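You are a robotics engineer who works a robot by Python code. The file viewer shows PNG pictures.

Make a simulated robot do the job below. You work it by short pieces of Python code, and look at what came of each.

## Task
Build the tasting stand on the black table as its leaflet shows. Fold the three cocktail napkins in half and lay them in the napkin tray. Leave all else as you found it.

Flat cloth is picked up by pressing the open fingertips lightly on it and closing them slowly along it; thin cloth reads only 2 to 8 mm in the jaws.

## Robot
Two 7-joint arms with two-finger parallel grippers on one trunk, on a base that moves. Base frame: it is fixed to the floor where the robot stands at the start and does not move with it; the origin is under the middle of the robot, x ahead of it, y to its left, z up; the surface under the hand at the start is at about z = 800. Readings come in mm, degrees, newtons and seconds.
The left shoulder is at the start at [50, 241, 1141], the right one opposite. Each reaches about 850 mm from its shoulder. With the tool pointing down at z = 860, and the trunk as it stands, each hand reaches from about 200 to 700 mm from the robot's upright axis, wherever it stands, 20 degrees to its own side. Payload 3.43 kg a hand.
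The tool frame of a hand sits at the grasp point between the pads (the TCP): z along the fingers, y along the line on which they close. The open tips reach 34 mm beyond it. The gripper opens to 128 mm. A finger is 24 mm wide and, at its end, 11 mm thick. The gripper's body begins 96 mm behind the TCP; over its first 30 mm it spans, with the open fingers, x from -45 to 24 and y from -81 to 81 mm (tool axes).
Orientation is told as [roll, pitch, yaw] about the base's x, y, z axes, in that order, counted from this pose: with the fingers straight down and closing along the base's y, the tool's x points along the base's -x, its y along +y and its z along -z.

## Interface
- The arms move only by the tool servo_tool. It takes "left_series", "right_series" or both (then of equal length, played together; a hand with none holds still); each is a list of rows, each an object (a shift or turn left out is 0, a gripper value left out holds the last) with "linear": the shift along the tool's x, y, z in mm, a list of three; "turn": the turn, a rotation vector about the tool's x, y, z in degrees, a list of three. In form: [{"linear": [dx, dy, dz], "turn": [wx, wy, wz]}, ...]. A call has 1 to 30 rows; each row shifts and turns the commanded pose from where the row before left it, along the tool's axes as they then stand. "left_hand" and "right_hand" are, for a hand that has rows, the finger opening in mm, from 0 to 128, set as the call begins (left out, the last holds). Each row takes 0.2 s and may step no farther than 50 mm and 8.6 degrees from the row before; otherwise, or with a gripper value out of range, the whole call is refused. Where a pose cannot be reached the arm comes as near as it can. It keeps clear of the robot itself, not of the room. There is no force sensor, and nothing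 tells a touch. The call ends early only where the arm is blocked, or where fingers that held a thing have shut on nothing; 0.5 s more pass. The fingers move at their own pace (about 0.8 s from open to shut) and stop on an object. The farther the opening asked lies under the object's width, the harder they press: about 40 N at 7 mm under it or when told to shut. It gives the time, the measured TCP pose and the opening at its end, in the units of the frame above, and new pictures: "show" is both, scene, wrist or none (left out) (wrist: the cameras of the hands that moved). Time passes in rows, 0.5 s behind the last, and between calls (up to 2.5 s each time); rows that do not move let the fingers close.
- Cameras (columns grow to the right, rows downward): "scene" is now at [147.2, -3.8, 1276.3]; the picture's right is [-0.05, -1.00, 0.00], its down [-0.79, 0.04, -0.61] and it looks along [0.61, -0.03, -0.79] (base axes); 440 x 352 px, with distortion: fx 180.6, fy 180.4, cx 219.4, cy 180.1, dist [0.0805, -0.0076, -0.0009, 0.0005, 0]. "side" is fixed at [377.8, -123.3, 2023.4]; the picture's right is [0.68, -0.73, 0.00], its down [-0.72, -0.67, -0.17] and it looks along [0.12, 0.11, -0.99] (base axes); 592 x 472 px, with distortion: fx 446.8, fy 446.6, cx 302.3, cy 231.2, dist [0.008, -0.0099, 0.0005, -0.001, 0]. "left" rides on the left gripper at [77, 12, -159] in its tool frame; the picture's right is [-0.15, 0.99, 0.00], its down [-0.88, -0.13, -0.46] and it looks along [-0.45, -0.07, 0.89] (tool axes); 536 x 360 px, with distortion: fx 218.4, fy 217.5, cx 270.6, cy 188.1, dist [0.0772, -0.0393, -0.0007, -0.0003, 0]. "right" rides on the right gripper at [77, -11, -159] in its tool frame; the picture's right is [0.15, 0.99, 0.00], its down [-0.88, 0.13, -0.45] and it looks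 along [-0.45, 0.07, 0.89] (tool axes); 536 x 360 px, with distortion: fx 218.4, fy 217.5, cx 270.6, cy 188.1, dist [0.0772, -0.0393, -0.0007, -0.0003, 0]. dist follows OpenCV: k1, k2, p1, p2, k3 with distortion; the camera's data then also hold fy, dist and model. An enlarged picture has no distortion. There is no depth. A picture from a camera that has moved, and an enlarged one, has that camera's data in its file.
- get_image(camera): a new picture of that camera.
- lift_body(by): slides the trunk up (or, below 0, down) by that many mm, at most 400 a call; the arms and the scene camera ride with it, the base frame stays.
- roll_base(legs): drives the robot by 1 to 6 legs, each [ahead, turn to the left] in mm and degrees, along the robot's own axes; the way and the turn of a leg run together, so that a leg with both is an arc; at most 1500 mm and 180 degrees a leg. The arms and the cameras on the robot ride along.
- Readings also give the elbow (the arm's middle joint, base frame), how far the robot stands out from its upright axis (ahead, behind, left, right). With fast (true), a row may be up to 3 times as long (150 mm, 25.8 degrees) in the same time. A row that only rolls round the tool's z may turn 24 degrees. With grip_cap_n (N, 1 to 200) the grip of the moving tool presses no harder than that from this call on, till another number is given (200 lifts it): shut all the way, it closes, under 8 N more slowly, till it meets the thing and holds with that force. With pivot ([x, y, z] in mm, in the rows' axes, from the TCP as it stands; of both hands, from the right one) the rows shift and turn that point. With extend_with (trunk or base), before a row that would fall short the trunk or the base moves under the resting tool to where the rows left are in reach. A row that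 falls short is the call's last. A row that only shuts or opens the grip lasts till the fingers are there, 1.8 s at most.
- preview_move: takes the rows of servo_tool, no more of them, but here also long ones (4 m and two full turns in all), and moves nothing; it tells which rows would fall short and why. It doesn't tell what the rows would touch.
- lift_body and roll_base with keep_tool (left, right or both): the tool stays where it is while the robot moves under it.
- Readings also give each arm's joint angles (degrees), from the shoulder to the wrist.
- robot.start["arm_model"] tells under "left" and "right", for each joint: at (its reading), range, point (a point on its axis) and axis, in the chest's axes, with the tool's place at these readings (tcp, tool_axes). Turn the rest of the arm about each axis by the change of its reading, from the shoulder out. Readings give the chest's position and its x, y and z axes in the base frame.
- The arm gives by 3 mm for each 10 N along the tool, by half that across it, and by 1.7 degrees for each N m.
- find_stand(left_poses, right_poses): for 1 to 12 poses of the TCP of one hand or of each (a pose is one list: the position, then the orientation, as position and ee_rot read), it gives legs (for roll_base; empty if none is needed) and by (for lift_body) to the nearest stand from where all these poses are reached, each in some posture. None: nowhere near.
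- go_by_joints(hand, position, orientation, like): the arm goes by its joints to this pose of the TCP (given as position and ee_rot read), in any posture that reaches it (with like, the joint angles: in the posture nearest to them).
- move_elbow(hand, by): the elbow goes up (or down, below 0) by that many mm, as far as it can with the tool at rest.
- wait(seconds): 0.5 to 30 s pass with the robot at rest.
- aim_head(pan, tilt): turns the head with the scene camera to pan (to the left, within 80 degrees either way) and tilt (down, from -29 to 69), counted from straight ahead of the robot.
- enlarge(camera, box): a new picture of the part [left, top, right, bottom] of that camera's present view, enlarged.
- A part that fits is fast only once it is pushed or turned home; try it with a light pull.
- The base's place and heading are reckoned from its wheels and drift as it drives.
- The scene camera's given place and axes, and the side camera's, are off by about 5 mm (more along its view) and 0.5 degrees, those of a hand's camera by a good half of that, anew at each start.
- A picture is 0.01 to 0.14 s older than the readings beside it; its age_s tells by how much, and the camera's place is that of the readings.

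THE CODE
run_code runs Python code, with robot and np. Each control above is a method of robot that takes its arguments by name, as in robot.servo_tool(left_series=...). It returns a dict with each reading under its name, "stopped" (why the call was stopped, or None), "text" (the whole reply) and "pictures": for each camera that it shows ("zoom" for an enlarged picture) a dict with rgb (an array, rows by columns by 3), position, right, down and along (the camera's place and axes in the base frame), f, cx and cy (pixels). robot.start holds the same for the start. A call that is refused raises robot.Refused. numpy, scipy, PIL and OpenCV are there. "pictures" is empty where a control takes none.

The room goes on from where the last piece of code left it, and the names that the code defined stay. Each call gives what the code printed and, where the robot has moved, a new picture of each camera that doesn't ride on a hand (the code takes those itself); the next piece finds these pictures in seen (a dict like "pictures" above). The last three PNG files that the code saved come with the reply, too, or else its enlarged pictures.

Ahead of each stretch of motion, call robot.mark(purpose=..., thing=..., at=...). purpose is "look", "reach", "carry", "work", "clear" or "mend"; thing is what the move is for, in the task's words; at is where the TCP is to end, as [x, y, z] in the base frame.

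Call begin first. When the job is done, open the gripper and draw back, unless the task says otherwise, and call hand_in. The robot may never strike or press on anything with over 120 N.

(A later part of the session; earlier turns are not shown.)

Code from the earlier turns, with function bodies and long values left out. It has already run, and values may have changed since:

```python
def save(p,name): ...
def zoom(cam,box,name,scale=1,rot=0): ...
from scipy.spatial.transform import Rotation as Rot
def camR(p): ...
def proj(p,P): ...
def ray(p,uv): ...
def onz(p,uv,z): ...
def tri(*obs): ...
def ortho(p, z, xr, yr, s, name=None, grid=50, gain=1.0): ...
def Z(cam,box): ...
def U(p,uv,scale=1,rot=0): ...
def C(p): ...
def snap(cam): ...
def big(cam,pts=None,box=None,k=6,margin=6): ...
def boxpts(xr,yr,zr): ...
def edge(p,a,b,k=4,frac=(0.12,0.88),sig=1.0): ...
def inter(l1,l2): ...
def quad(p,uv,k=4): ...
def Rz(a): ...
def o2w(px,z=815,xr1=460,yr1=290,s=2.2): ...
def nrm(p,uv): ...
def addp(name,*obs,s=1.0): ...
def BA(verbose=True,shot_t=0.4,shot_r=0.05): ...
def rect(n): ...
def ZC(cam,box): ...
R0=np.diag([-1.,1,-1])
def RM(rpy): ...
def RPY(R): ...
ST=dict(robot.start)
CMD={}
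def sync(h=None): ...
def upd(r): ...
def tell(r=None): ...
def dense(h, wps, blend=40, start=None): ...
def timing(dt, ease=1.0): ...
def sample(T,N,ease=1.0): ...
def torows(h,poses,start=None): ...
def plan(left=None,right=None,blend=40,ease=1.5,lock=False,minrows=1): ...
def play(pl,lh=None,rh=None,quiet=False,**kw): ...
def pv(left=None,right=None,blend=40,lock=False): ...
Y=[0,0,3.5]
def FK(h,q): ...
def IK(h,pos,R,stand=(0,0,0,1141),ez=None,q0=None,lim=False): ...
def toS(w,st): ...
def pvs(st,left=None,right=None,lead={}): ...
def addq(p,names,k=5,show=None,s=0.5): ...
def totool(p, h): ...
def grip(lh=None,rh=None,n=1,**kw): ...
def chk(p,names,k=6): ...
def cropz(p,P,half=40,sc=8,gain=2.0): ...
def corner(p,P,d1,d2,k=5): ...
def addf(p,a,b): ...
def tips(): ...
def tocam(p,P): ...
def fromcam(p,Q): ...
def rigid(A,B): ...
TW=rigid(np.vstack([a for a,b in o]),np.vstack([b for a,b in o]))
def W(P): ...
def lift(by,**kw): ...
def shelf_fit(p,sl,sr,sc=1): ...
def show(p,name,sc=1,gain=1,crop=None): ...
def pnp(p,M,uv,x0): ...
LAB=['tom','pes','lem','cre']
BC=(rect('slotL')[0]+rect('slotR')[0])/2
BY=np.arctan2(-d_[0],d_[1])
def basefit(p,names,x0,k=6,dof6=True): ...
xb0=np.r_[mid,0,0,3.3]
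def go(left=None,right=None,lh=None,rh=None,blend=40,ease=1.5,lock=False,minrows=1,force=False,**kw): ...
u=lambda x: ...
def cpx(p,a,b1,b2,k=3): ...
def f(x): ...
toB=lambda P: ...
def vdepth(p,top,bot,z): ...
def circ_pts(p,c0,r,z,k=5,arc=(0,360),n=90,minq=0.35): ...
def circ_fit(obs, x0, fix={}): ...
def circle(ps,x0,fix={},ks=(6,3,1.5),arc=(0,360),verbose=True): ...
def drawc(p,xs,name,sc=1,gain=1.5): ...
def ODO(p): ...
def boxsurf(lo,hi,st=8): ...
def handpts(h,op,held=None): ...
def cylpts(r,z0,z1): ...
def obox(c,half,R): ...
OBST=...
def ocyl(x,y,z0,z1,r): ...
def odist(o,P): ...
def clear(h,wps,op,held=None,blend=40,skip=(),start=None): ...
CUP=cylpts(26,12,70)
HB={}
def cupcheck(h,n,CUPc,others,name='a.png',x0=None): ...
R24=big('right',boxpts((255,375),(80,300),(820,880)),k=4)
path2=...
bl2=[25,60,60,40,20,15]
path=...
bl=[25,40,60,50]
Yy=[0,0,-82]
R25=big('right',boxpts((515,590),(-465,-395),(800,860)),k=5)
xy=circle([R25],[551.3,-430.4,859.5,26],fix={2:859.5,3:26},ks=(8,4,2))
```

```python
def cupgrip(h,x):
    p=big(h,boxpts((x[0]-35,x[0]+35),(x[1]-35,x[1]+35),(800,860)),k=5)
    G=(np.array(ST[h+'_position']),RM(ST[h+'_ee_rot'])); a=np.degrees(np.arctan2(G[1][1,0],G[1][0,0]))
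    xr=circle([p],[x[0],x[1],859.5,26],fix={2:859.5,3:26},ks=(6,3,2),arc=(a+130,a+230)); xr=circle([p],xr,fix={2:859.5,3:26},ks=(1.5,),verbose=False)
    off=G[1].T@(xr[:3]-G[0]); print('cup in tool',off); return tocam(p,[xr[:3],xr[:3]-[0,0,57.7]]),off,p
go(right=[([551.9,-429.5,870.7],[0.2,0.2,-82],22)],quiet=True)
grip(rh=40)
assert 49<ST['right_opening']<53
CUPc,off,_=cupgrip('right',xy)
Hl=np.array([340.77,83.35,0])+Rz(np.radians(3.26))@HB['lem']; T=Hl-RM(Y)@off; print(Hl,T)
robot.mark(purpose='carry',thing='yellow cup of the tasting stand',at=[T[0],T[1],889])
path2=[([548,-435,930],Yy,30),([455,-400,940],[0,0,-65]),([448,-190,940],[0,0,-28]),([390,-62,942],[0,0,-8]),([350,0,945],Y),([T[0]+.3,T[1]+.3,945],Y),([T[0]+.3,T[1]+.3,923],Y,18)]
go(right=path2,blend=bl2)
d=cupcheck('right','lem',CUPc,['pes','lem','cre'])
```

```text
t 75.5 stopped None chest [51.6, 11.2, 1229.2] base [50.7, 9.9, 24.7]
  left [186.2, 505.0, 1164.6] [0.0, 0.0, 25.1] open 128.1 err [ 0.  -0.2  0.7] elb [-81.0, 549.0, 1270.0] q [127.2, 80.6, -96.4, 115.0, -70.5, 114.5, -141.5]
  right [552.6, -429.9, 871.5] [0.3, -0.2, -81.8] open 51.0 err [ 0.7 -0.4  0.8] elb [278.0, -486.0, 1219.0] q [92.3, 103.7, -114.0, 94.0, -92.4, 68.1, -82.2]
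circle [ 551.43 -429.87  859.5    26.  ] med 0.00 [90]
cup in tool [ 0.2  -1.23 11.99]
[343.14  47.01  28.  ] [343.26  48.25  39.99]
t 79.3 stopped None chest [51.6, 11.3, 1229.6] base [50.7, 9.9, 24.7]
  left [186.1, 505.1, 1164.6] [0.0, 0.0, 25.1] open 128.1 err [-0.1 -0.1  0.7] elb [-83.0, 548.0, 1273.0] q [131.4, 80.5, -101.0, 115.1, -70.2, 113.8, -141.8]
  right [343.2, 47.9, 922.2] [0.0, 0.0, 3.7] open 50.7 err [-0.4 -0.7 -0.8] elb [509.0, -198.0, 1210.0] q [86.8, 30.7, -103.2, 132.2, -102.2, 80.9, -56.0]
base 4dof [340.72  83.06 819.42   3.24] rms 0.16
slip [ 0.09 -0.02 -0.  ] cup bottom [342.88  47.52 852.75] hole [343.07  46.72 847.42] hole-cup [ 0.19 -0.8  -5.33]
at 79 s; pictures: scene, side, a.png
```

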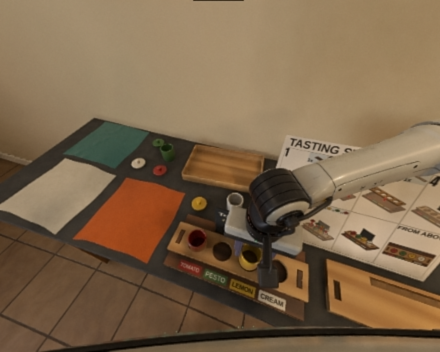

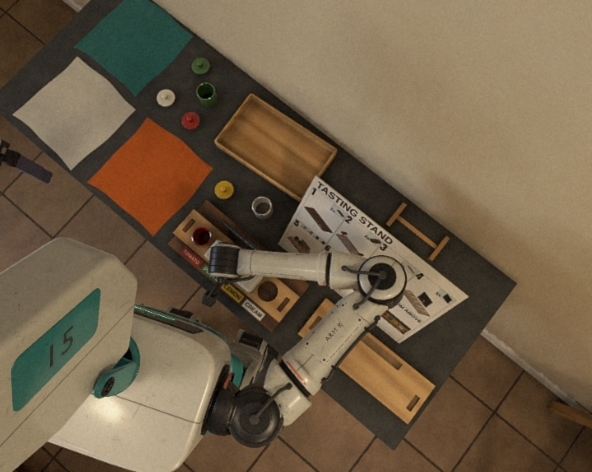

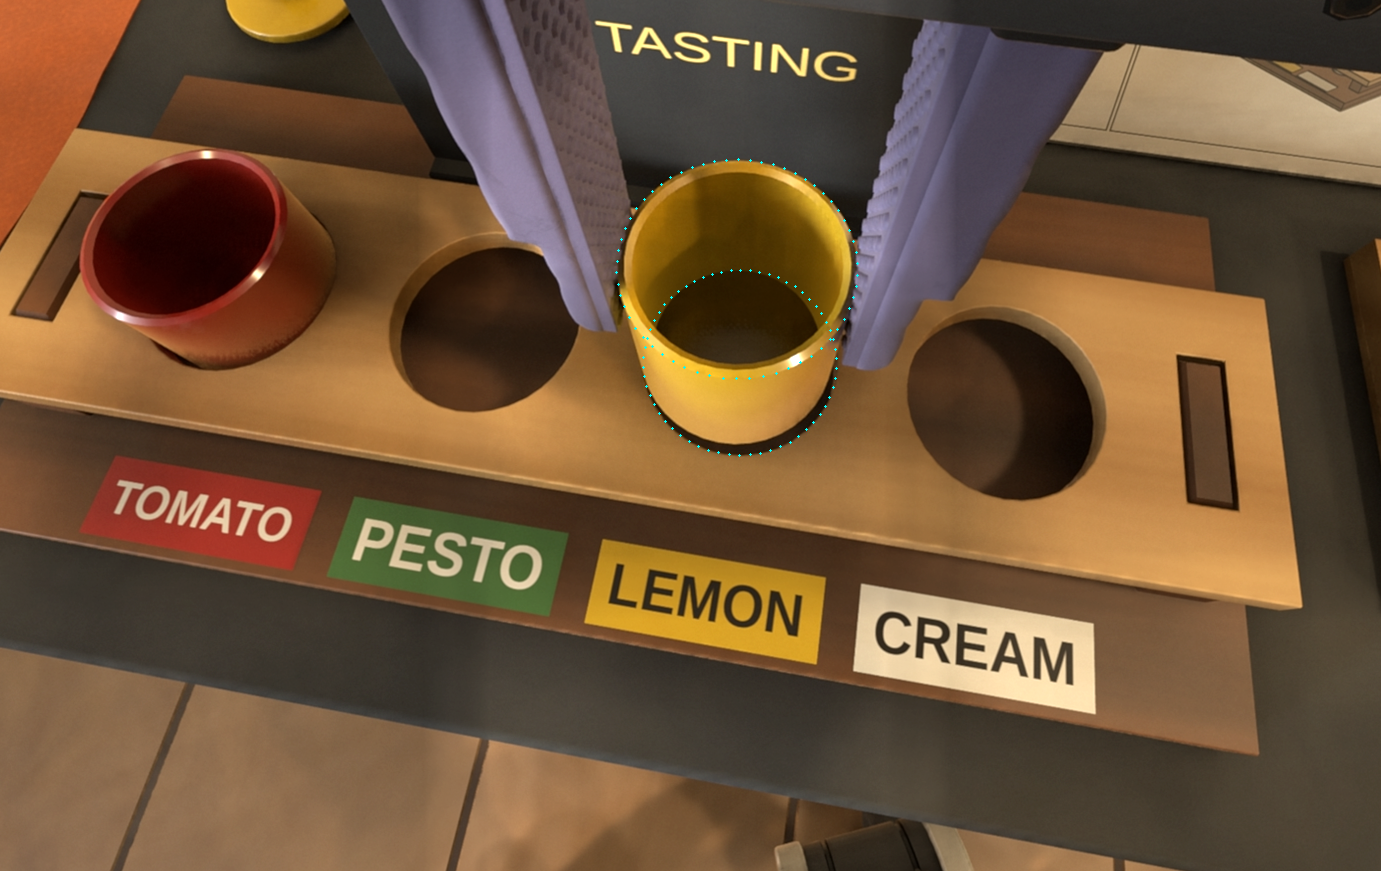

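```python
P=CMD['right'][0]+[0.1,-0.5,0]
go(right=[([P[0],P[1],920],Y,4),([P[0],P[1],888],Y,9)],blend=0,ease=1)
assert abs(ST['right_position'][2]-889.2)<1.5
robot.mark(purpose='clear',thing='yellow cup',at=[P[0],P[1],950])
play({'right':[(np.array([P[0],P[1],889.5]),RM(Y))]},rh=70,quiet=True)
OBST['ycup']=ocyl(344.5,47,819,877,26)
D13=ODO(big('side',boxpts((430,730),(220,620),(800,860)),k=6))
S16=big('scene',boxpts((430,730),(220,620),(800,860)),k=6); show(D13,'a.png',1.5,1.6); show(S16,'b.png',2,1.6)
```

```text
t 80.8 stopped None chest [51.1, 10.9, 1229.8] base [50.7, 9.9, 24.7]
  left [185.8, 504.8, 1164.9] [0.0, 0.0, 25.1] open 128.1 err [-0.4 -0.4  1. ] elb [-83.0, 548.0, 1273.0] q [131.4, 80.5, -101.0, 115.1, -70.2, 113.8, -141.8]
  right [343.5, 47.0, 889.4] [0.1, -0.2, 3.8] open 50.7 err [-0.2 -1.1  1.4] elb [507.0, -197.0, 1190.0] q [83.0, 30.3, -106.8, 130.2, -108.2, 78.8, -56.1]
at 82 s; pictures: scene, side, a.png, b.png
```

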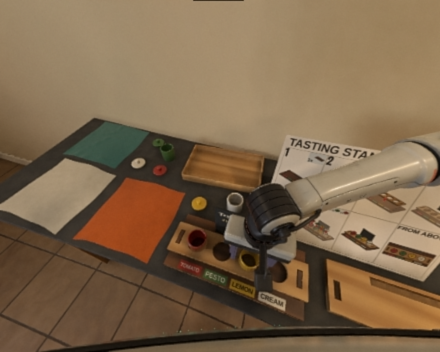

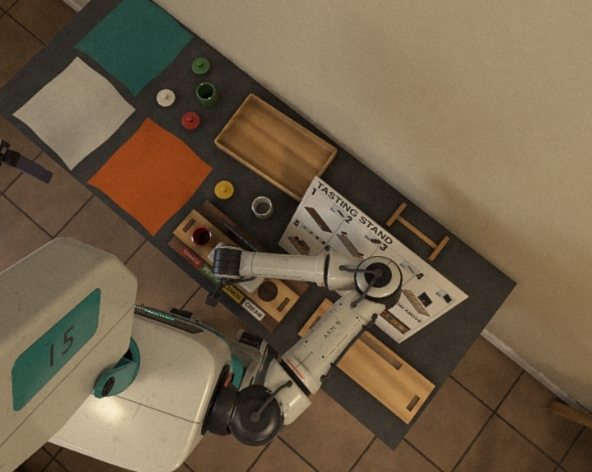

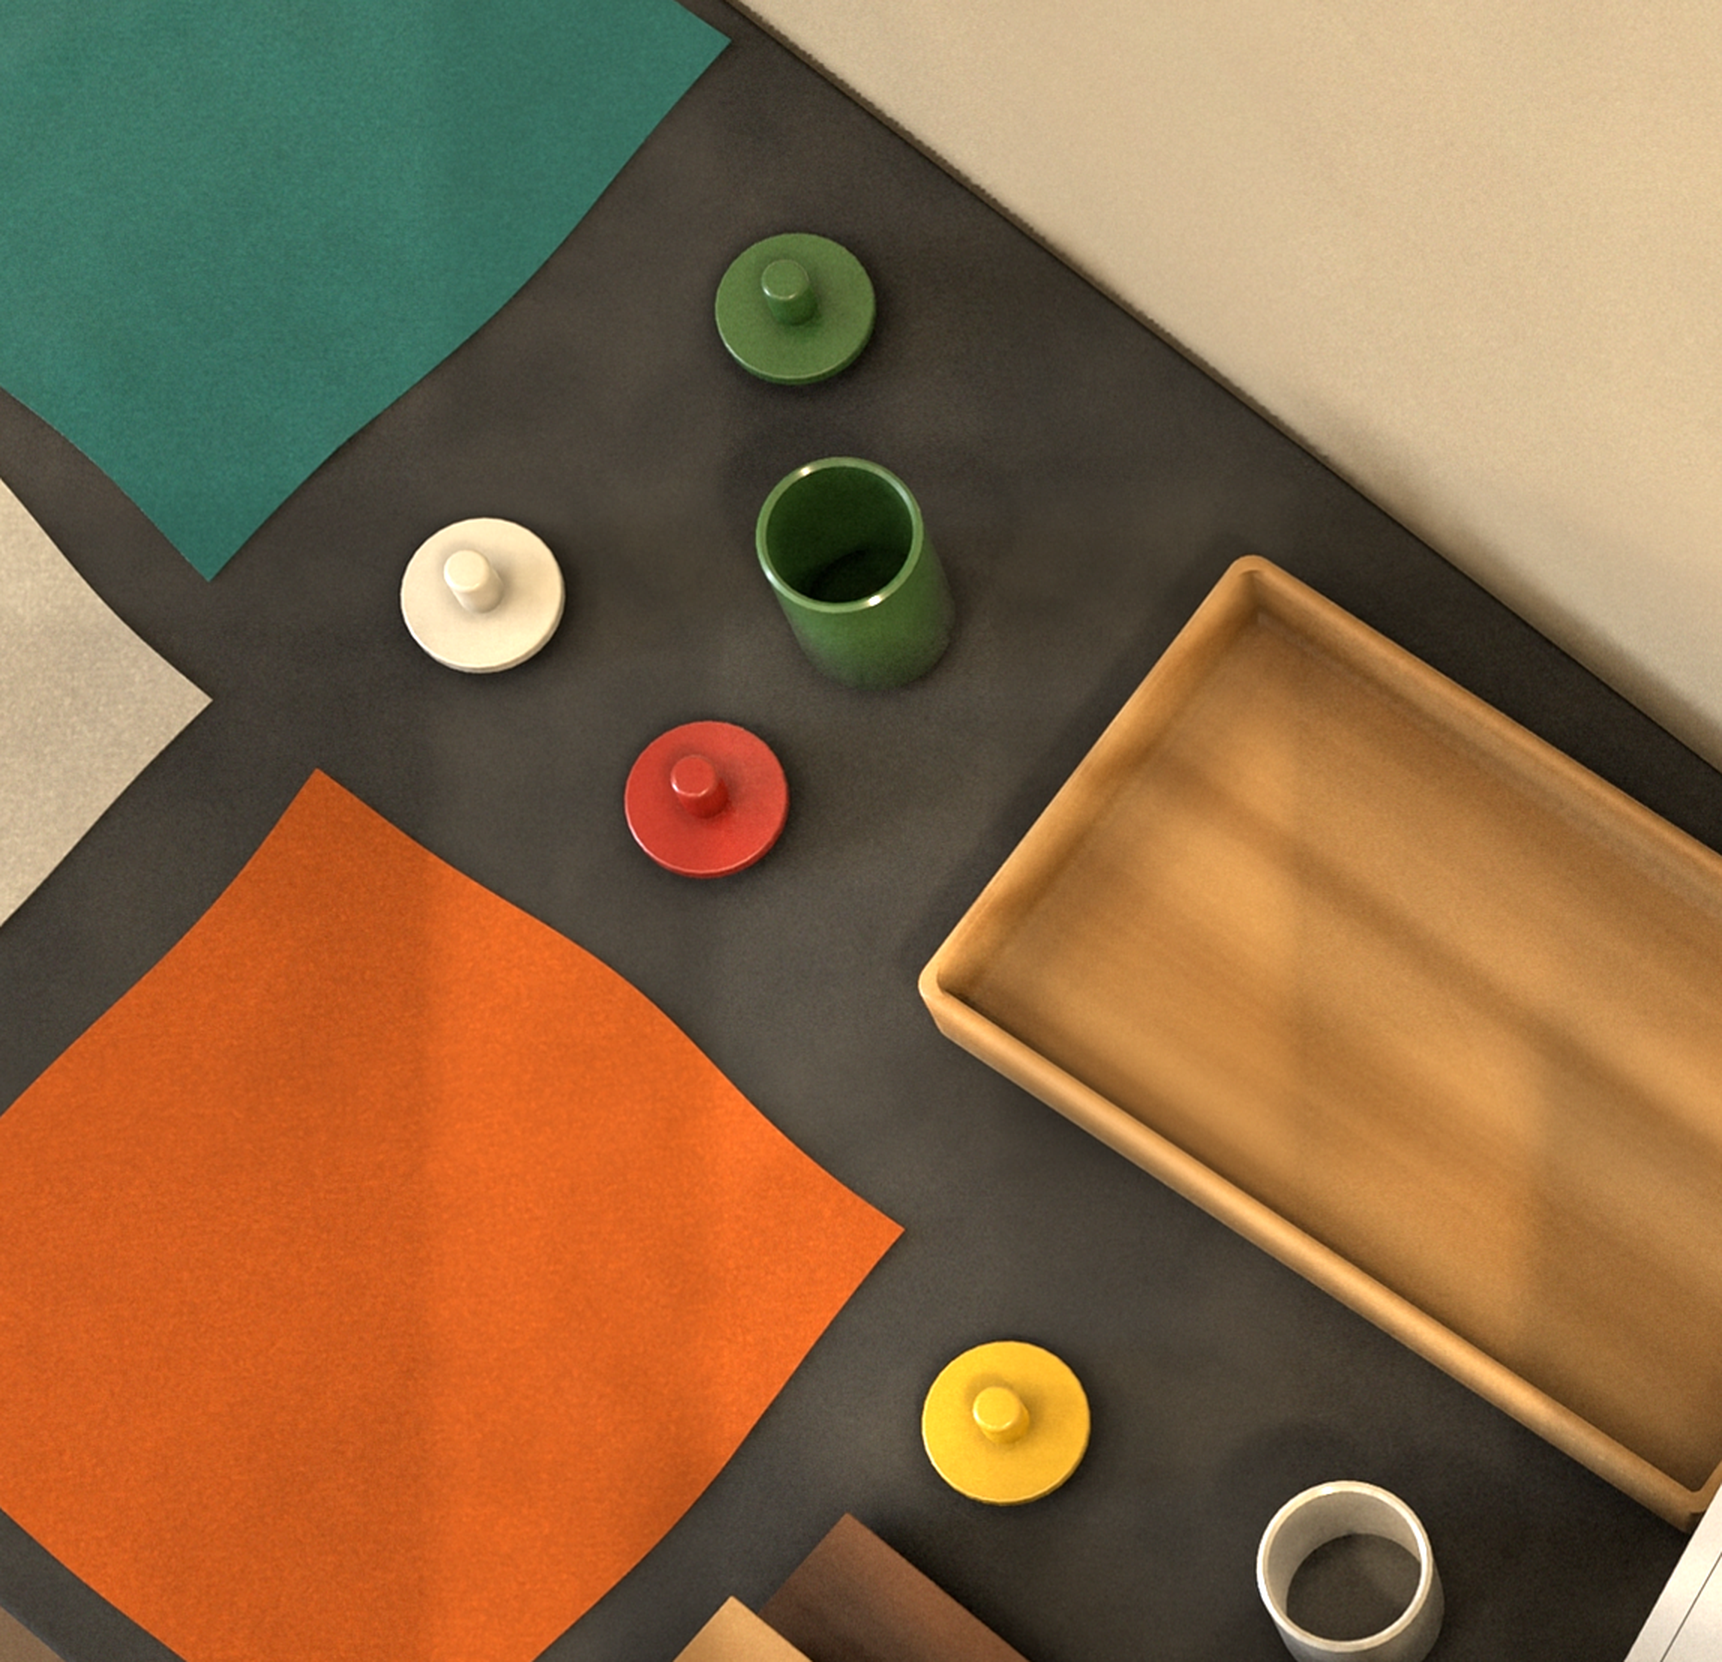

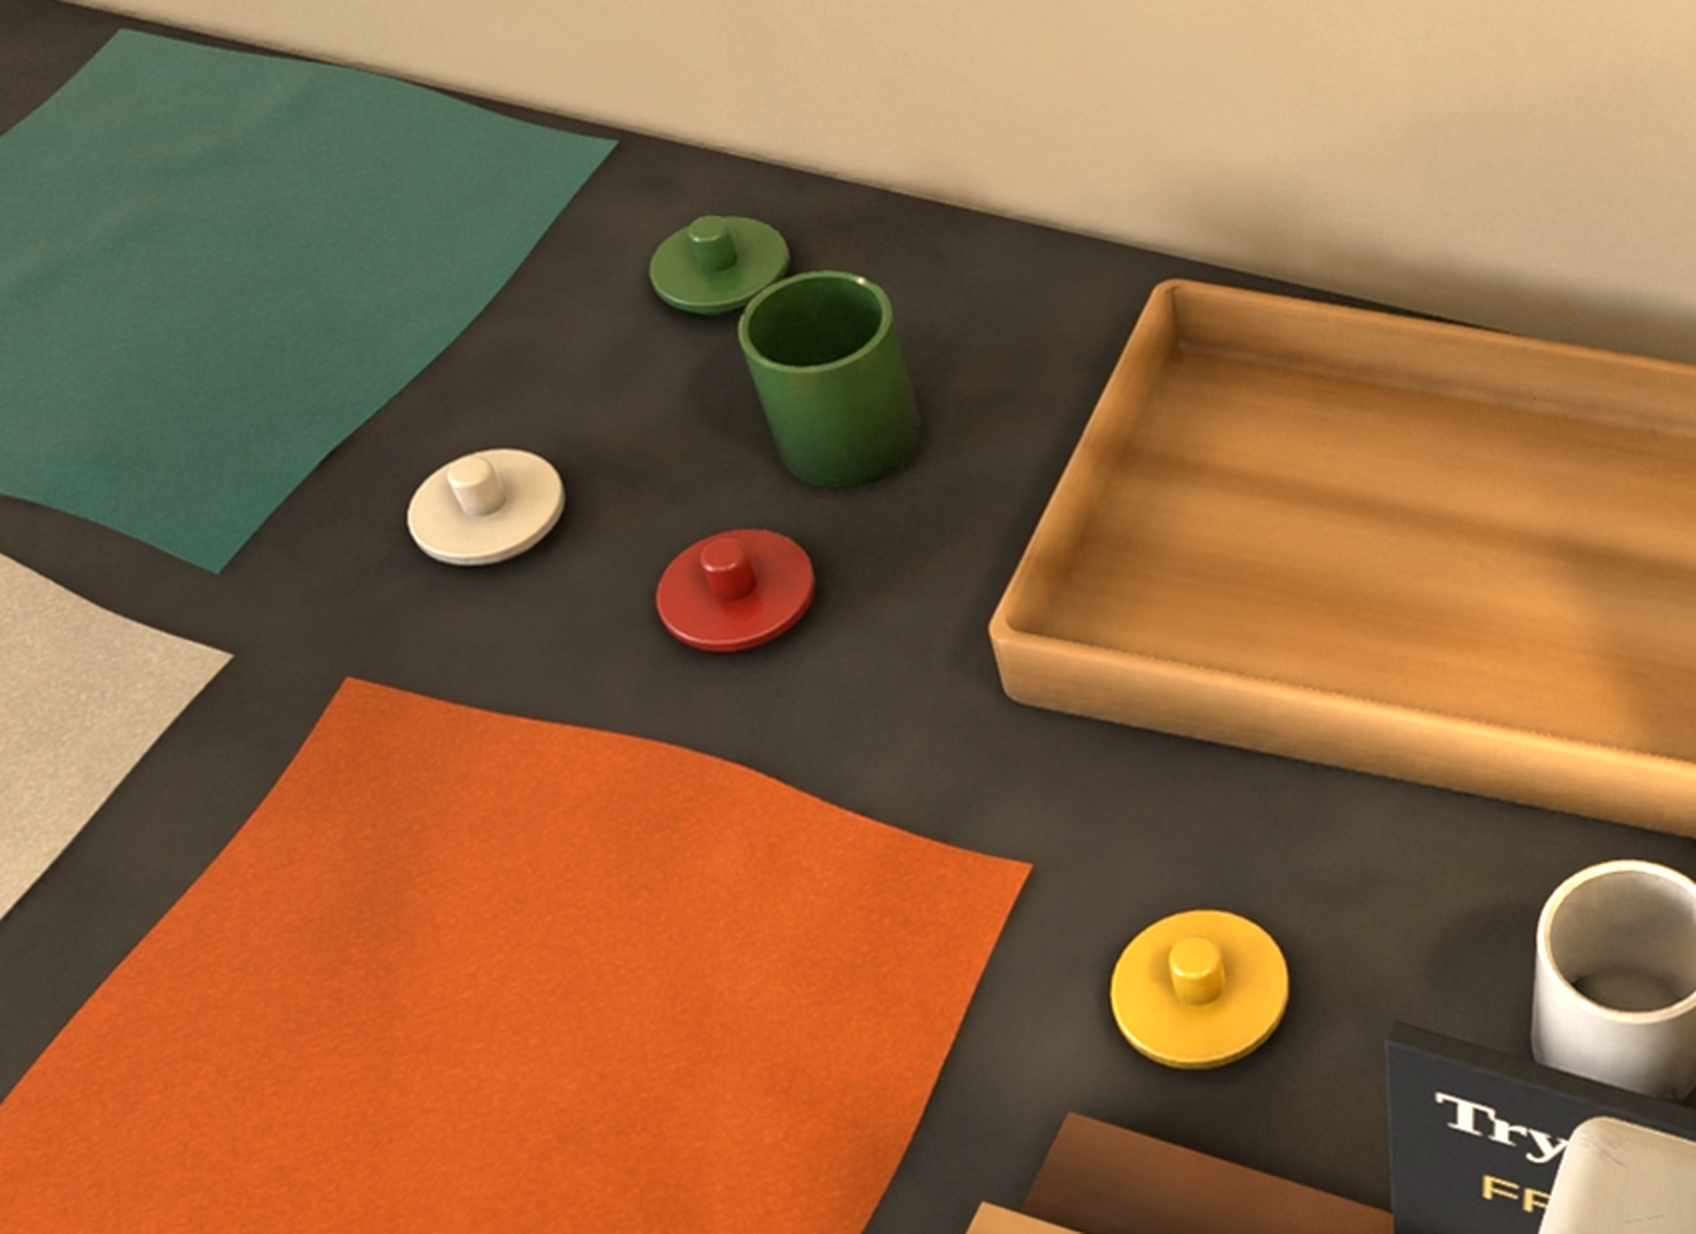

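```python
kn={'g':((785,278),(708,229)),'w':((466,571),(471,471)),'r':((692,775),(724,553)),'y':((996,1409),(1194,955))}
LID={}
for n,(a,b) in kn.items():
    X,e=tri((C(D13),U(D13,a,1.5)[1]),(C(S16),U(S16,b,2)[1])); print(n,'knob top',X,e)
    LID[n]=circle([D13,S16],[X[0],X[1],X[2]-16,26],ks=(4,2,1.5),arc=(-70,130))
GC=circle([D13,S16],[633,482,859.5,26],ks=(5,2,1.5),arc=(-70,130))
for n,(a,b) in {'tFR':((209,580),(218,572)),'tBR':((731,39),(619,141)),'wBR':((213,699),(234,655)),'oBL':((317,768),(347,677)),'oBR':((904,1228),(1033,864)),'trayFL':((921,984),(992,630)),'trayBL':((1252,556),(1170,281))}.items():
    print(n,tri((C(D13),U(D13,a,1.5)[1]),(C(S16),U(S16,b,2)[1])))
def tiltR(yaw,tilt): return Rz(np.radians(yaw))@Rot.from_euler('y',-tilt,degrees=True).as_matrix()@R0
print(tiltR(0,20)[:,2])
for hd in [0,-2]:
    st=(51,11,hd,1229); print('heading',hd)
    for nm,P,R in [('wcup',[501,140,871],RM(Y)),('cre',[347,-27,889],RM(Y)),('cre hi',[347,-27,1040],RM(Y)),('gcup',[633,482,871],RM(Y)),('gcup',[633,482,871],RM([0,0,25])),('pes hi',[339,120,950],RM(Y)),('tom hi',[335,194,945],RM(Y)),('wlid',[551,576,852],RM([0,0,35])),('glid',[686,571,852],tiltR(30,20)),('pes tilt',[339,120,930],tiltR(45,20))]:
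        print(' ',nm,IK('left',P,R,st,1200))
```

```text
g knob top [691.9 573.9 829.1] [0.5, 0.5]
circle [690.02 571.9  816.31  26.2 ] med 0.26 [90, 90]
w knob top [551.  575.2 830.7] [0.1, 0.1]
circle [550.67 575.04 815.59  26.45] med 0.26 [90, 90]
r knob top [551.3 473.4 830.5] [0.1, 0.1]
circle [550.83 473.18 814.95  26.05] med 0.22 [90, 90]
y knob top [469.  258.9 830.5] [0.5, 0.5]
circle [469.28 259.25 813.72  26.01] med 0.24 [90, 90]
circle [632.02 482.36 861.08  24.59] med 0.26 [82, 90]
tFR (array([495.7, 649.6, 805. ]), [0.4, 0.4])
tBR (array([746.8, 661.2, 806.7]), [0.4, 0.4])
wBR (array([468.2, 618.9, 804.6]), [0.4, 0.4])
oBL (array([474.5, 577. , 805. ]), [0.5, 0.5])
oBR (array([493.4, 329.4, 805.1]), [0.2, 0.2])
trayFL (array([549.7, 368.9, 838.5]), [0.5, 0.5])
trayBL (array([722.7, 392.5, 837.2]), [0.1, 0.1])
[ 0.34  0.   -0.94]
heading 0
  wcup (array([  85.,   31., -106.,   97.,  -97.,   72., -109.]), 0.0, array([ 375.,  396., 1200.]))
  cre (array([  86.,    4., -106.,  109., -100.,   76.,  -70.]), 0.0, array([ 410.,  257., 1200.]))
  cre hi (array([ 84.,   4., -76., 112., -91., 105., -70.]), 0.0, array([ 410.,  257., 1200.]))
  gcup (array([  85.,   39., -116.,   36.,  -68.,   71., -182.]), 0.0, array([ 351.,  434., 1200.]))
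  gcup (array([  85.,   39., -116.,   36.,  -68.,   71., -161.]), 0.0, array([ 351.,  434., 1200.]))
  pes hi (array([ 84.,  36., -94., 134., -99.,  88., -79.]), 0.0, array([ 361.,  420., 1200.]))
  tom hi (array([  82.,   54.,  -94.,  140., -101.,   87.,  -90.]), 0.0, array([ 297.,  492., 1200.]))
  wlid (array([  83.,   57., -112.,   49.,  -74.,   67., -156.]), 0.0, array([ 282.,  503., 1200.]))
  glid (array([  84.,   34., -147.,   23.,  -37.,   45., -170.]), 0.0, array([ 361.,  416., 1184.]))
  pes tilt (array([  85.,   19., -105.,  134., -111.,  101.,  -18.]), 0.0, array([ 399.,  336., 1200.]))
heading -2
  wcup (array([  85.,   34., -106.,   99.,  -98.,   72., -107.]), 0.0, array([ 380.,  399., 1200.]))
  cre (array([  86.,    6., -106.,  111., -100.,   76.,  -68.]), 0.0, array([ 419.,  255., 1200.]))
  cre hi (array([ 84.,   6., -76., 113., -90., 105., -68.]), 0.0, array([ 419.,  255., 1200.]))
  gcup (array([  85.,   44., -111.,   41.,  -73.,   71., -180.]), 0.0, array([ 349.,  445., 1200.]))
  gcup (array([  85.,   44., -112.,   41.,  -73.,   71., -159.]), 0.0, array([ 349.,  445., 1200.]))
  pes hi (array([ 84.,  39., -94., 136., -99.,  88., -77.]), 0.0, array([ 369.,  419., 1200.]))
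  tom hi (array([  81.,   57.,  -94.,  142., -101.,   87.,  -89.]), 0.0, array([ 302.,  492., 1200.]))
  wlid (array([  82.,   62., -110.,   52.,  -76.,   67., -155.]), 0.0, array([ 280.,  508., 1200.]))
  glid (array([  87.,   39., -147.,   30.,  -41.,   43., -167.]), 0.0, array([ 363.,  427., 1199.]))
  pes tilt (array([  85.,   21., -105.,  136., -111.,  101.,  -16.]), 0.0, array([ 408.,  332., 1200.]))
at 82 s; pictures: none, as the robot has not moved
```

```python
robot.mark(purpose='reach',thing='white cup of the tasting stand',at=[501,140,871])
oc=np.array(ST['chest position'])*[1,1,0]; Tn=Rz(np.radians(25.7))
pl_=Tn@(np.array([501,140,1005])-oc)+oc; print(pl_)
pr=[([343.6,48,1010],Y,35),([481,-153,1050],[0,0,25])]
clear('right',pr,70,blend=30)
go(right=pr,left=[(pl_,[0,0,3.5+25.7])],lh=76,blend=30)
r=upd(robot.roll_base(legs=[[0,-25.7]])); sync(); tell()
S17=big('scene',boxpts((255,440),(-110,280),(820,880)),k=6); show(S17,'a.png',1.2,gain=1.6)
L4=big('left',boxpts((330,560),(20,300),(800,880)),k=4); show(L4,'b.png',1,gain=1.3)
```

```text
[ 400.69  322.15 1005.  ]
right clearance {'base': (36.0, 0.0), 'shelf': (8.0, 0.0), 'sign': (32.5, 0.0), 'ycup': (7.9, 0.15)}
t 84.1 stopped None chest [51.6, 11.3, 1229.4] base [50.7, 9.9, 24.7]
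  left [400.7, 321.4, 1005.0] [0.2, 0.1, 29.1] open 75.9 err [ 0.  -0.7  0. ] elb [167.0, 500.0, 1299.0] q [106.2, 33.0, -108.3, 102.7, -78.6, 78.3, -109.6]
  right [481.8, -153.7, 1050.4] [0.2, 0.2, 25.2] open 69.9 err [ 0.8 -0.7  0.4] elb [385.0, -435.0, 1240.0] q [97.9, 81.7, -85.8, 130.6, -80.9, 98.4, -130.5]
t 86.1 stopped None chest [51.5, 11.0, 1229.4] base [53.9, 13.4, -0.2]
  left [500.3, 141.1, 1005.5] [0.1, -0.1, 3.5] open 75.9 err [0. 0. 0.] elb [366.0, 404.0, 1299.0] q [106.2, 33.3, -108.3, 102.9, -78.7, 78.3, -109.7]
  right [368.2, -322.9, 1050.1] [0.0, 0.2, -0.4] open 69.9 err [0. 0. 0.] elb [161.0, -535.0, 1240.0] q [97.8, 81.5, -85.7, 130.7, -81.1, 98.5, -130.2]
at 86 s; pictures: scene, side, a.png, b.png
```

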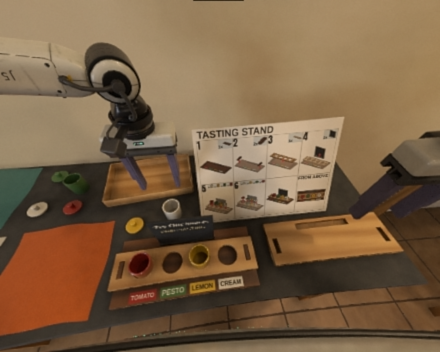

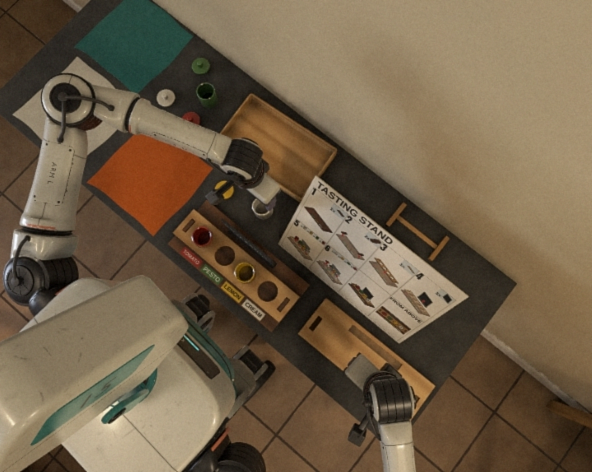

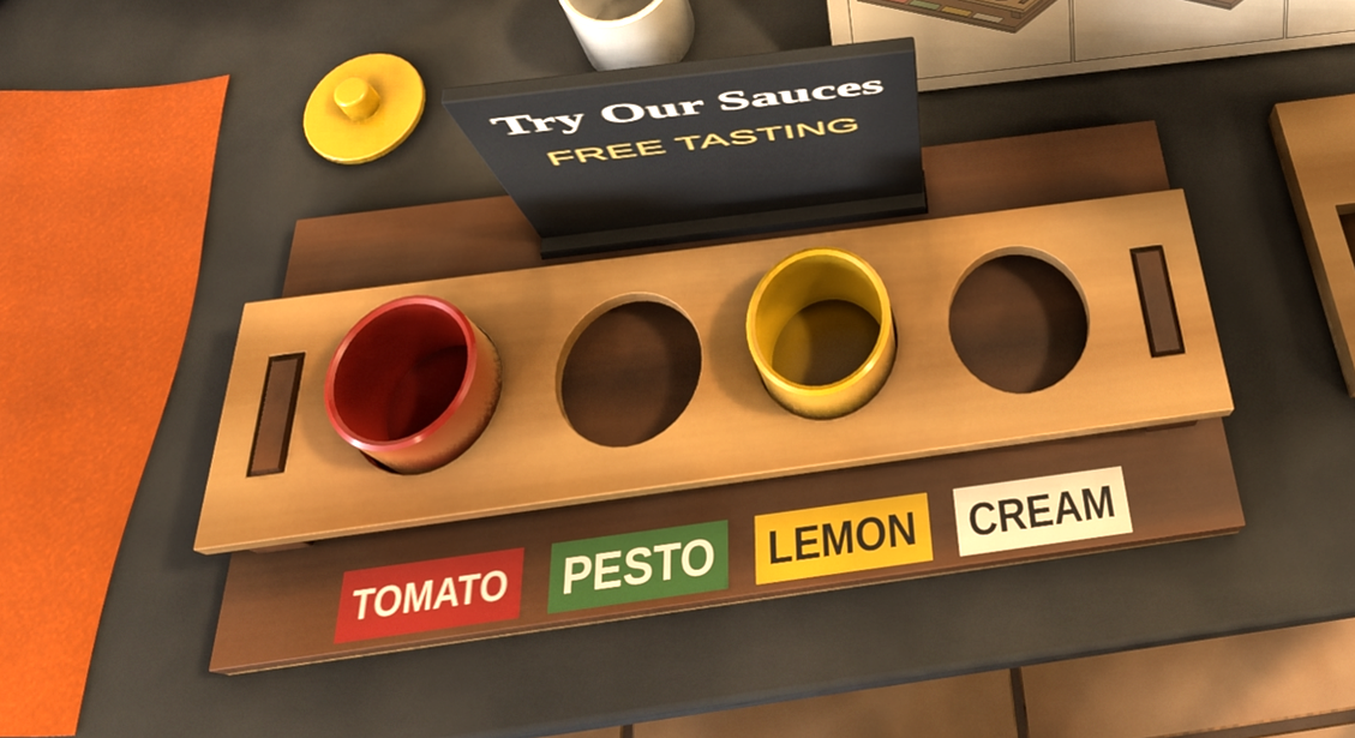

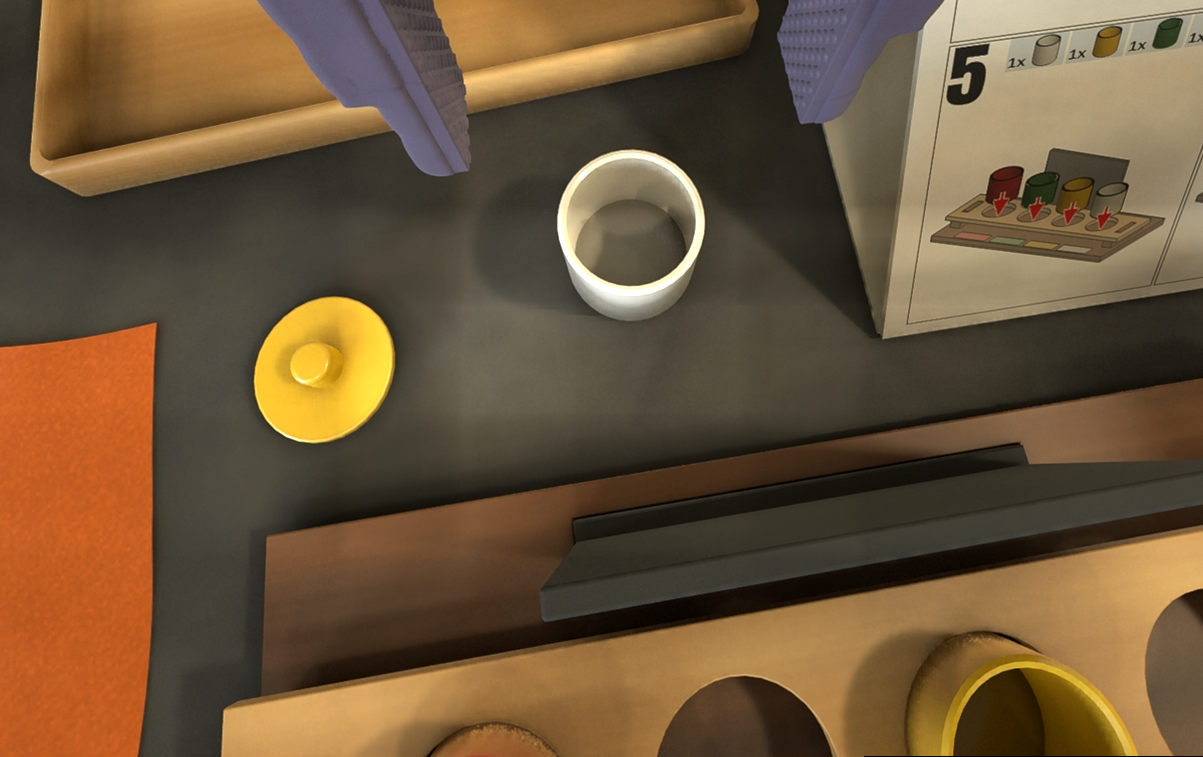

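```python
def reg(p,names=LAB,k=6,x0=None):
    global TW,xb0
    x=basefit(p,names,xb0 if x0 is None else x0,k,dof6=False); x=basefit(p,names,np.r_[x[:3],0,0,x[3]],3,dof6=False)
    th=np.radians(x[3])-BY; t=x[:3]-Rz(th)@BC; t[2]=0; old=TW; TW=(th,t); xb0=np.r_[x[:3],0,0,x[3]]; print('TW',np.degrees(th),t); return old
TWold=reg(S17,k=9)
def Winv(P,T=None): T=T or TW; return (np.array(P,float)-T[1])@Rz(T[0])
LIDw={n:Winv(v[:3],TWold) for n,v in LID.items()}; GCw=Winv([633,483,859.5],TWold); WCw=Winv([501.3,140,859.5],TWold)
print(W(WCw),W(LIDw['y']))
xw=circle([L4],np.r_[W(WCw),26],fix={2:859.5,3:26},ks=(8,3,1.5)); circle([L4],xw,fix={3:26},ks=(1.5,))
circle([L4],np.r_[W(LIDw['y']),26],fix={2:814.5},ks=(8,3,1.5))
addf(L4,(469,171),(803,123)); print(tips()[-1])
```

```text
base 4dof [341.31  83.3  820.39   3.69] rms 1.83
base 4dof [341.84  83.08 819.72   3.38] rms 0.10
TW -0.032471619256817436 [-0.97 -0.54  0.  ]
[501.71 139.68 859.5 ] [469.48 258.87 813.72]
circle [502.41 139.64 859.5   26.01] med 0.09 [76]
circle [502.16 139.66 860.32  26.  ] med 0.04 [76]
circle [468.83 258.33 814.5   25.76] med 0.07 [90]
('left', 75.9, array([10.83, 38.18, 34.  ]), array([ 10.77, -40.54,  34.  ]))
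at 86 s; pictures: none, as the robot has not moved
```

```python
go(left=[([501.7,140.3,895],Y,40),([501.7,140.3,871.5],Y,20)],blend=0,quiet=True)
grip(lh=40)
assert 49<ST['left_opening']<53
CUPc,off,p=cupgrip('left',xw); show(p,'b.png')
Hc=xb0[:3]+Rz(np.radians(xb0[5]))@HB['cre']; T=Hc-RM(Y)@(off*[0.5,0.5,1]); print(Hc,T)
path=[([501.7,140.3,1045],Y),([T[0],T[1],1045],Y),([T[0],T[1],960],Y,40),([T[0],T[1],923],Y,22)]
clear('left',path,52,CUP,blend=[50,40,0],skip=['wcup','table']); pv(left=path+[([T[0],T[1],889],Y)])
```

```text
t 88.5 stopped None chest [51.6, 11.2, 1232.3] base [53.9, 13.4, -0.3]
  left [501.7, 140.2, 871.3] [0.1, 0.0, 3.6] open 51.0 err [ 0.  -0.1 -0.2] elb [384.0, 386.0, 1232.0] q [91.8, 29.6, -115.5, 97.7, -91.9, 65.5, -107.7]
  right [368.1, -322.8, 1050.3] [0.0, 0.2, -0.5] open 69.9 err [-0.1  0.1  0.2] elb [160.0, -535.0, 1242.0] q [97.5, 81.6, -86.0, 130.8, -81.5, 98.0, -130.2]
circle [501.86 139.75 859.5   26.  ] med 0.00 [90]
cup in tool [-0.16 -0.46 11.8 ]
[348.8  -26.96 847.72] [348.71 -26.73 859.52]
left clearance {'leaflet': (25.6, 0.0), 'base': (33.5, 4.0), 'shelf': (5.5, 4.0), 'sign': (17.5, 1.45), 'ycup': (15.1, 4.0)}
15 rows: every row is in reach
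at 89 s; pictures: scene, side, b.png
```

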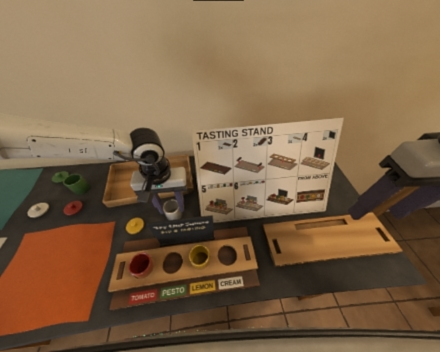

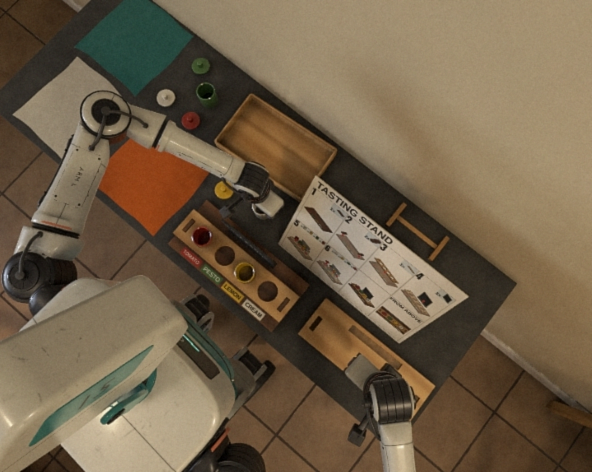

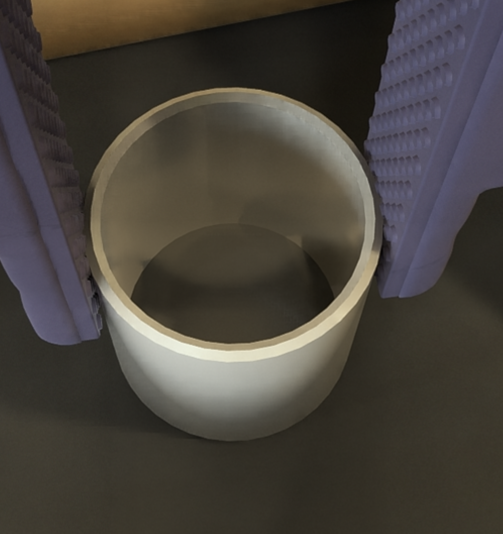

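```python
robot.mark(purpose='carry',thing='white cup of the tasting stand',at=[T[0],T[1],889])
go(left=path,blend=[50,40,0])
d=cupcheck('left','cre',CUPc,['lem','cre'])
```

```text
t 91.7 stopped None chest [51.6, 11.2, 1229.8] base [53.9, 13.4, -0.3]
  left [348.1, -27.0, 923.1] [0.1, 0.0, 3.6] open 51.0 err [-0.6 -0.3  0.1] elb [410.0, 239.0, 1283.0] q [101.3, 1.7, -112.6, 111.2, -86.9, 65.5, -69.2]
  right [368.1, -322.8, 1050.2] [0.0, 0.2, -0.4] open 69.9 err [-0.1  0.1  0.1] elb [161.0, -535.0, 1240.0] q [97.8, 81.5, -85.8, 130.7, -81.1, 98.4, -130.2]
base 4dof [341.21  82.86 819.17   3.37] rms 0.09
slip [ 0.06  0.05 -0.  ] cup bottom [348.12 -27.56 853.79] hole [348.15 -27.18 847.17] hole-cup [ 0.03  0.39 -6.62]
at 92 s; pictures: scene, side, a.png
```

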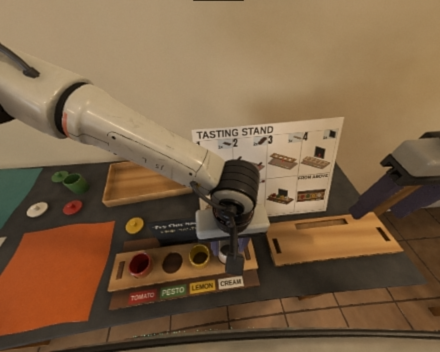

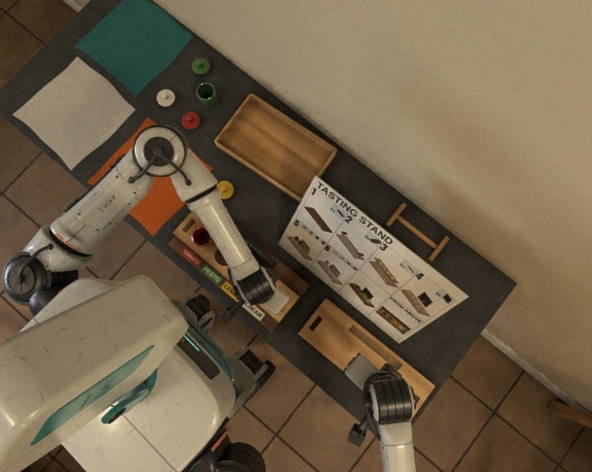

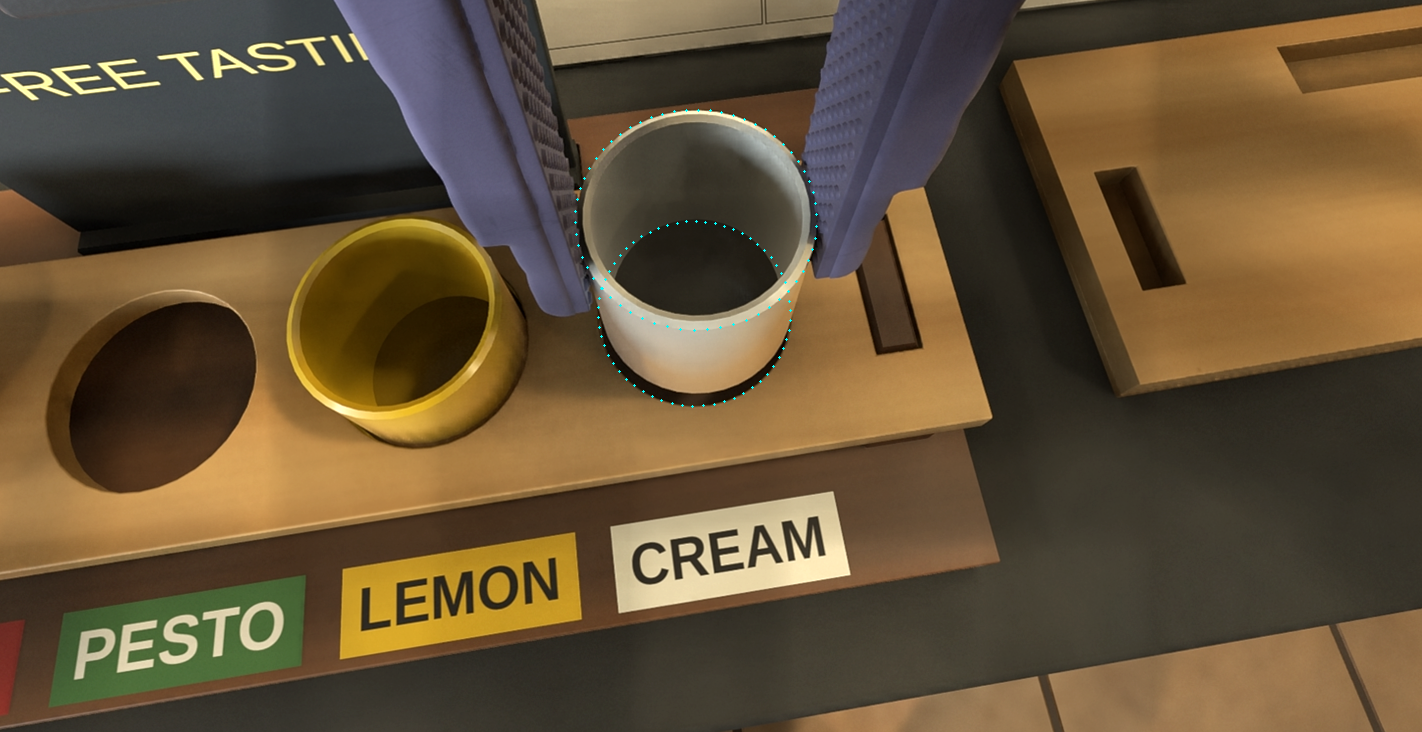

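```python
P=CMD['left'][0]+[0,0.3,0]
go(left=[([P[0],P[1],888],Y,9)],ease=1)
assert abs(ST['left_position'][2]-889.2)<1.5
robot.mark(purpose='clear',thing='white cup',at=[P[0],P[1],950])
play({'left':[(np.array([P[0],P[1],889.2]),RM(Y))]},lh=62,quiet=True)
OBST['wcup']=ocyl(*Winv([348.2,-27.2,0])[:2],819,877,26)
GCo=W(GCw); Yg=[0,0,25]
robot.mark(purpose='reach',thing='green cup of the tasting stand',at=[GCo[0],GCo[1],871])
path=[([P[0],P[1],1015],Y,38),([470,200,1015],[0,0,12]),([GCo[0],GCo[1],945],Yg),([GCo[0],GCo[1],912],Yg,30)]
bl=[45,80,25]; clear('left',path,62,blend=bl)
go(left=path,blend=bl)
L5=big('left',boxpts((520,725),(440,610),(800,860)),k=5)
xg=circle([L5],np.r_[GCo,26],fix={2:859.5,3:26},ks=(12,6,3,1.5)); drawc(L5,[xg],'a.png',1)
```

```text
t 93.0 stopped None chest [51.4, 11.3, 1229.9] base [53.9, 13.4, -0.3]
  left [348.5, -26.4, 889.2] [0.1, 0.0, 3.6] open 51.0 err [-0.2  0.   1.2] elb [412.0, 233.0, 1262.0] q [97.6, 0.4, -116.2, 109.4, -91.3, 63.0, -68.4]
  right [368.0, -322.7, 1050.4] [0.0, 0.2, -0.4] open 69.9 err [-0.2  0.2  0.3] elb [161.0, -535.0, 1240.0] q [97.8, 81.5, -85.8, 130.7, -81.1, 98.4, -130.2]
left clearance {'base': (35.7, 0.0), 'shelf': (7.7, 0.0), 'sign': (23.5, 1.35), 'ycup': (2.2, 0.0), 'wcup': (4.3, 0.15), 'gcup': (18.4, 4.0)}
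t 98.0 stopped None chest [51.7, 11.1, 1229.7] base [53.9, 13.4, -0.3]
  left [632.8, 482.6, 911.4] [0.1, 0.0, 25.1] open 62.1 err [ 0.  -0.3 -0.6] elb [343.0, 449.9, 1221.0] q [89.6, 43.6, -112.1, 42.7, -73.5, 74.8, -157.4]
  right [368.2, -322.9, 1050.2] [0.0, 0.2, -0.5] open 69.9 err [0.  0.  0.1] elb [161.0, -535.0, 1240.0] q [97.8, 81.5, -85.7, 130.7, -81.1, 98.4, -130.2]
circle [631.5  483.58 859.5   25.99] med 0.06 [90]
at 98 s; pictures: scene, side, a.png
```

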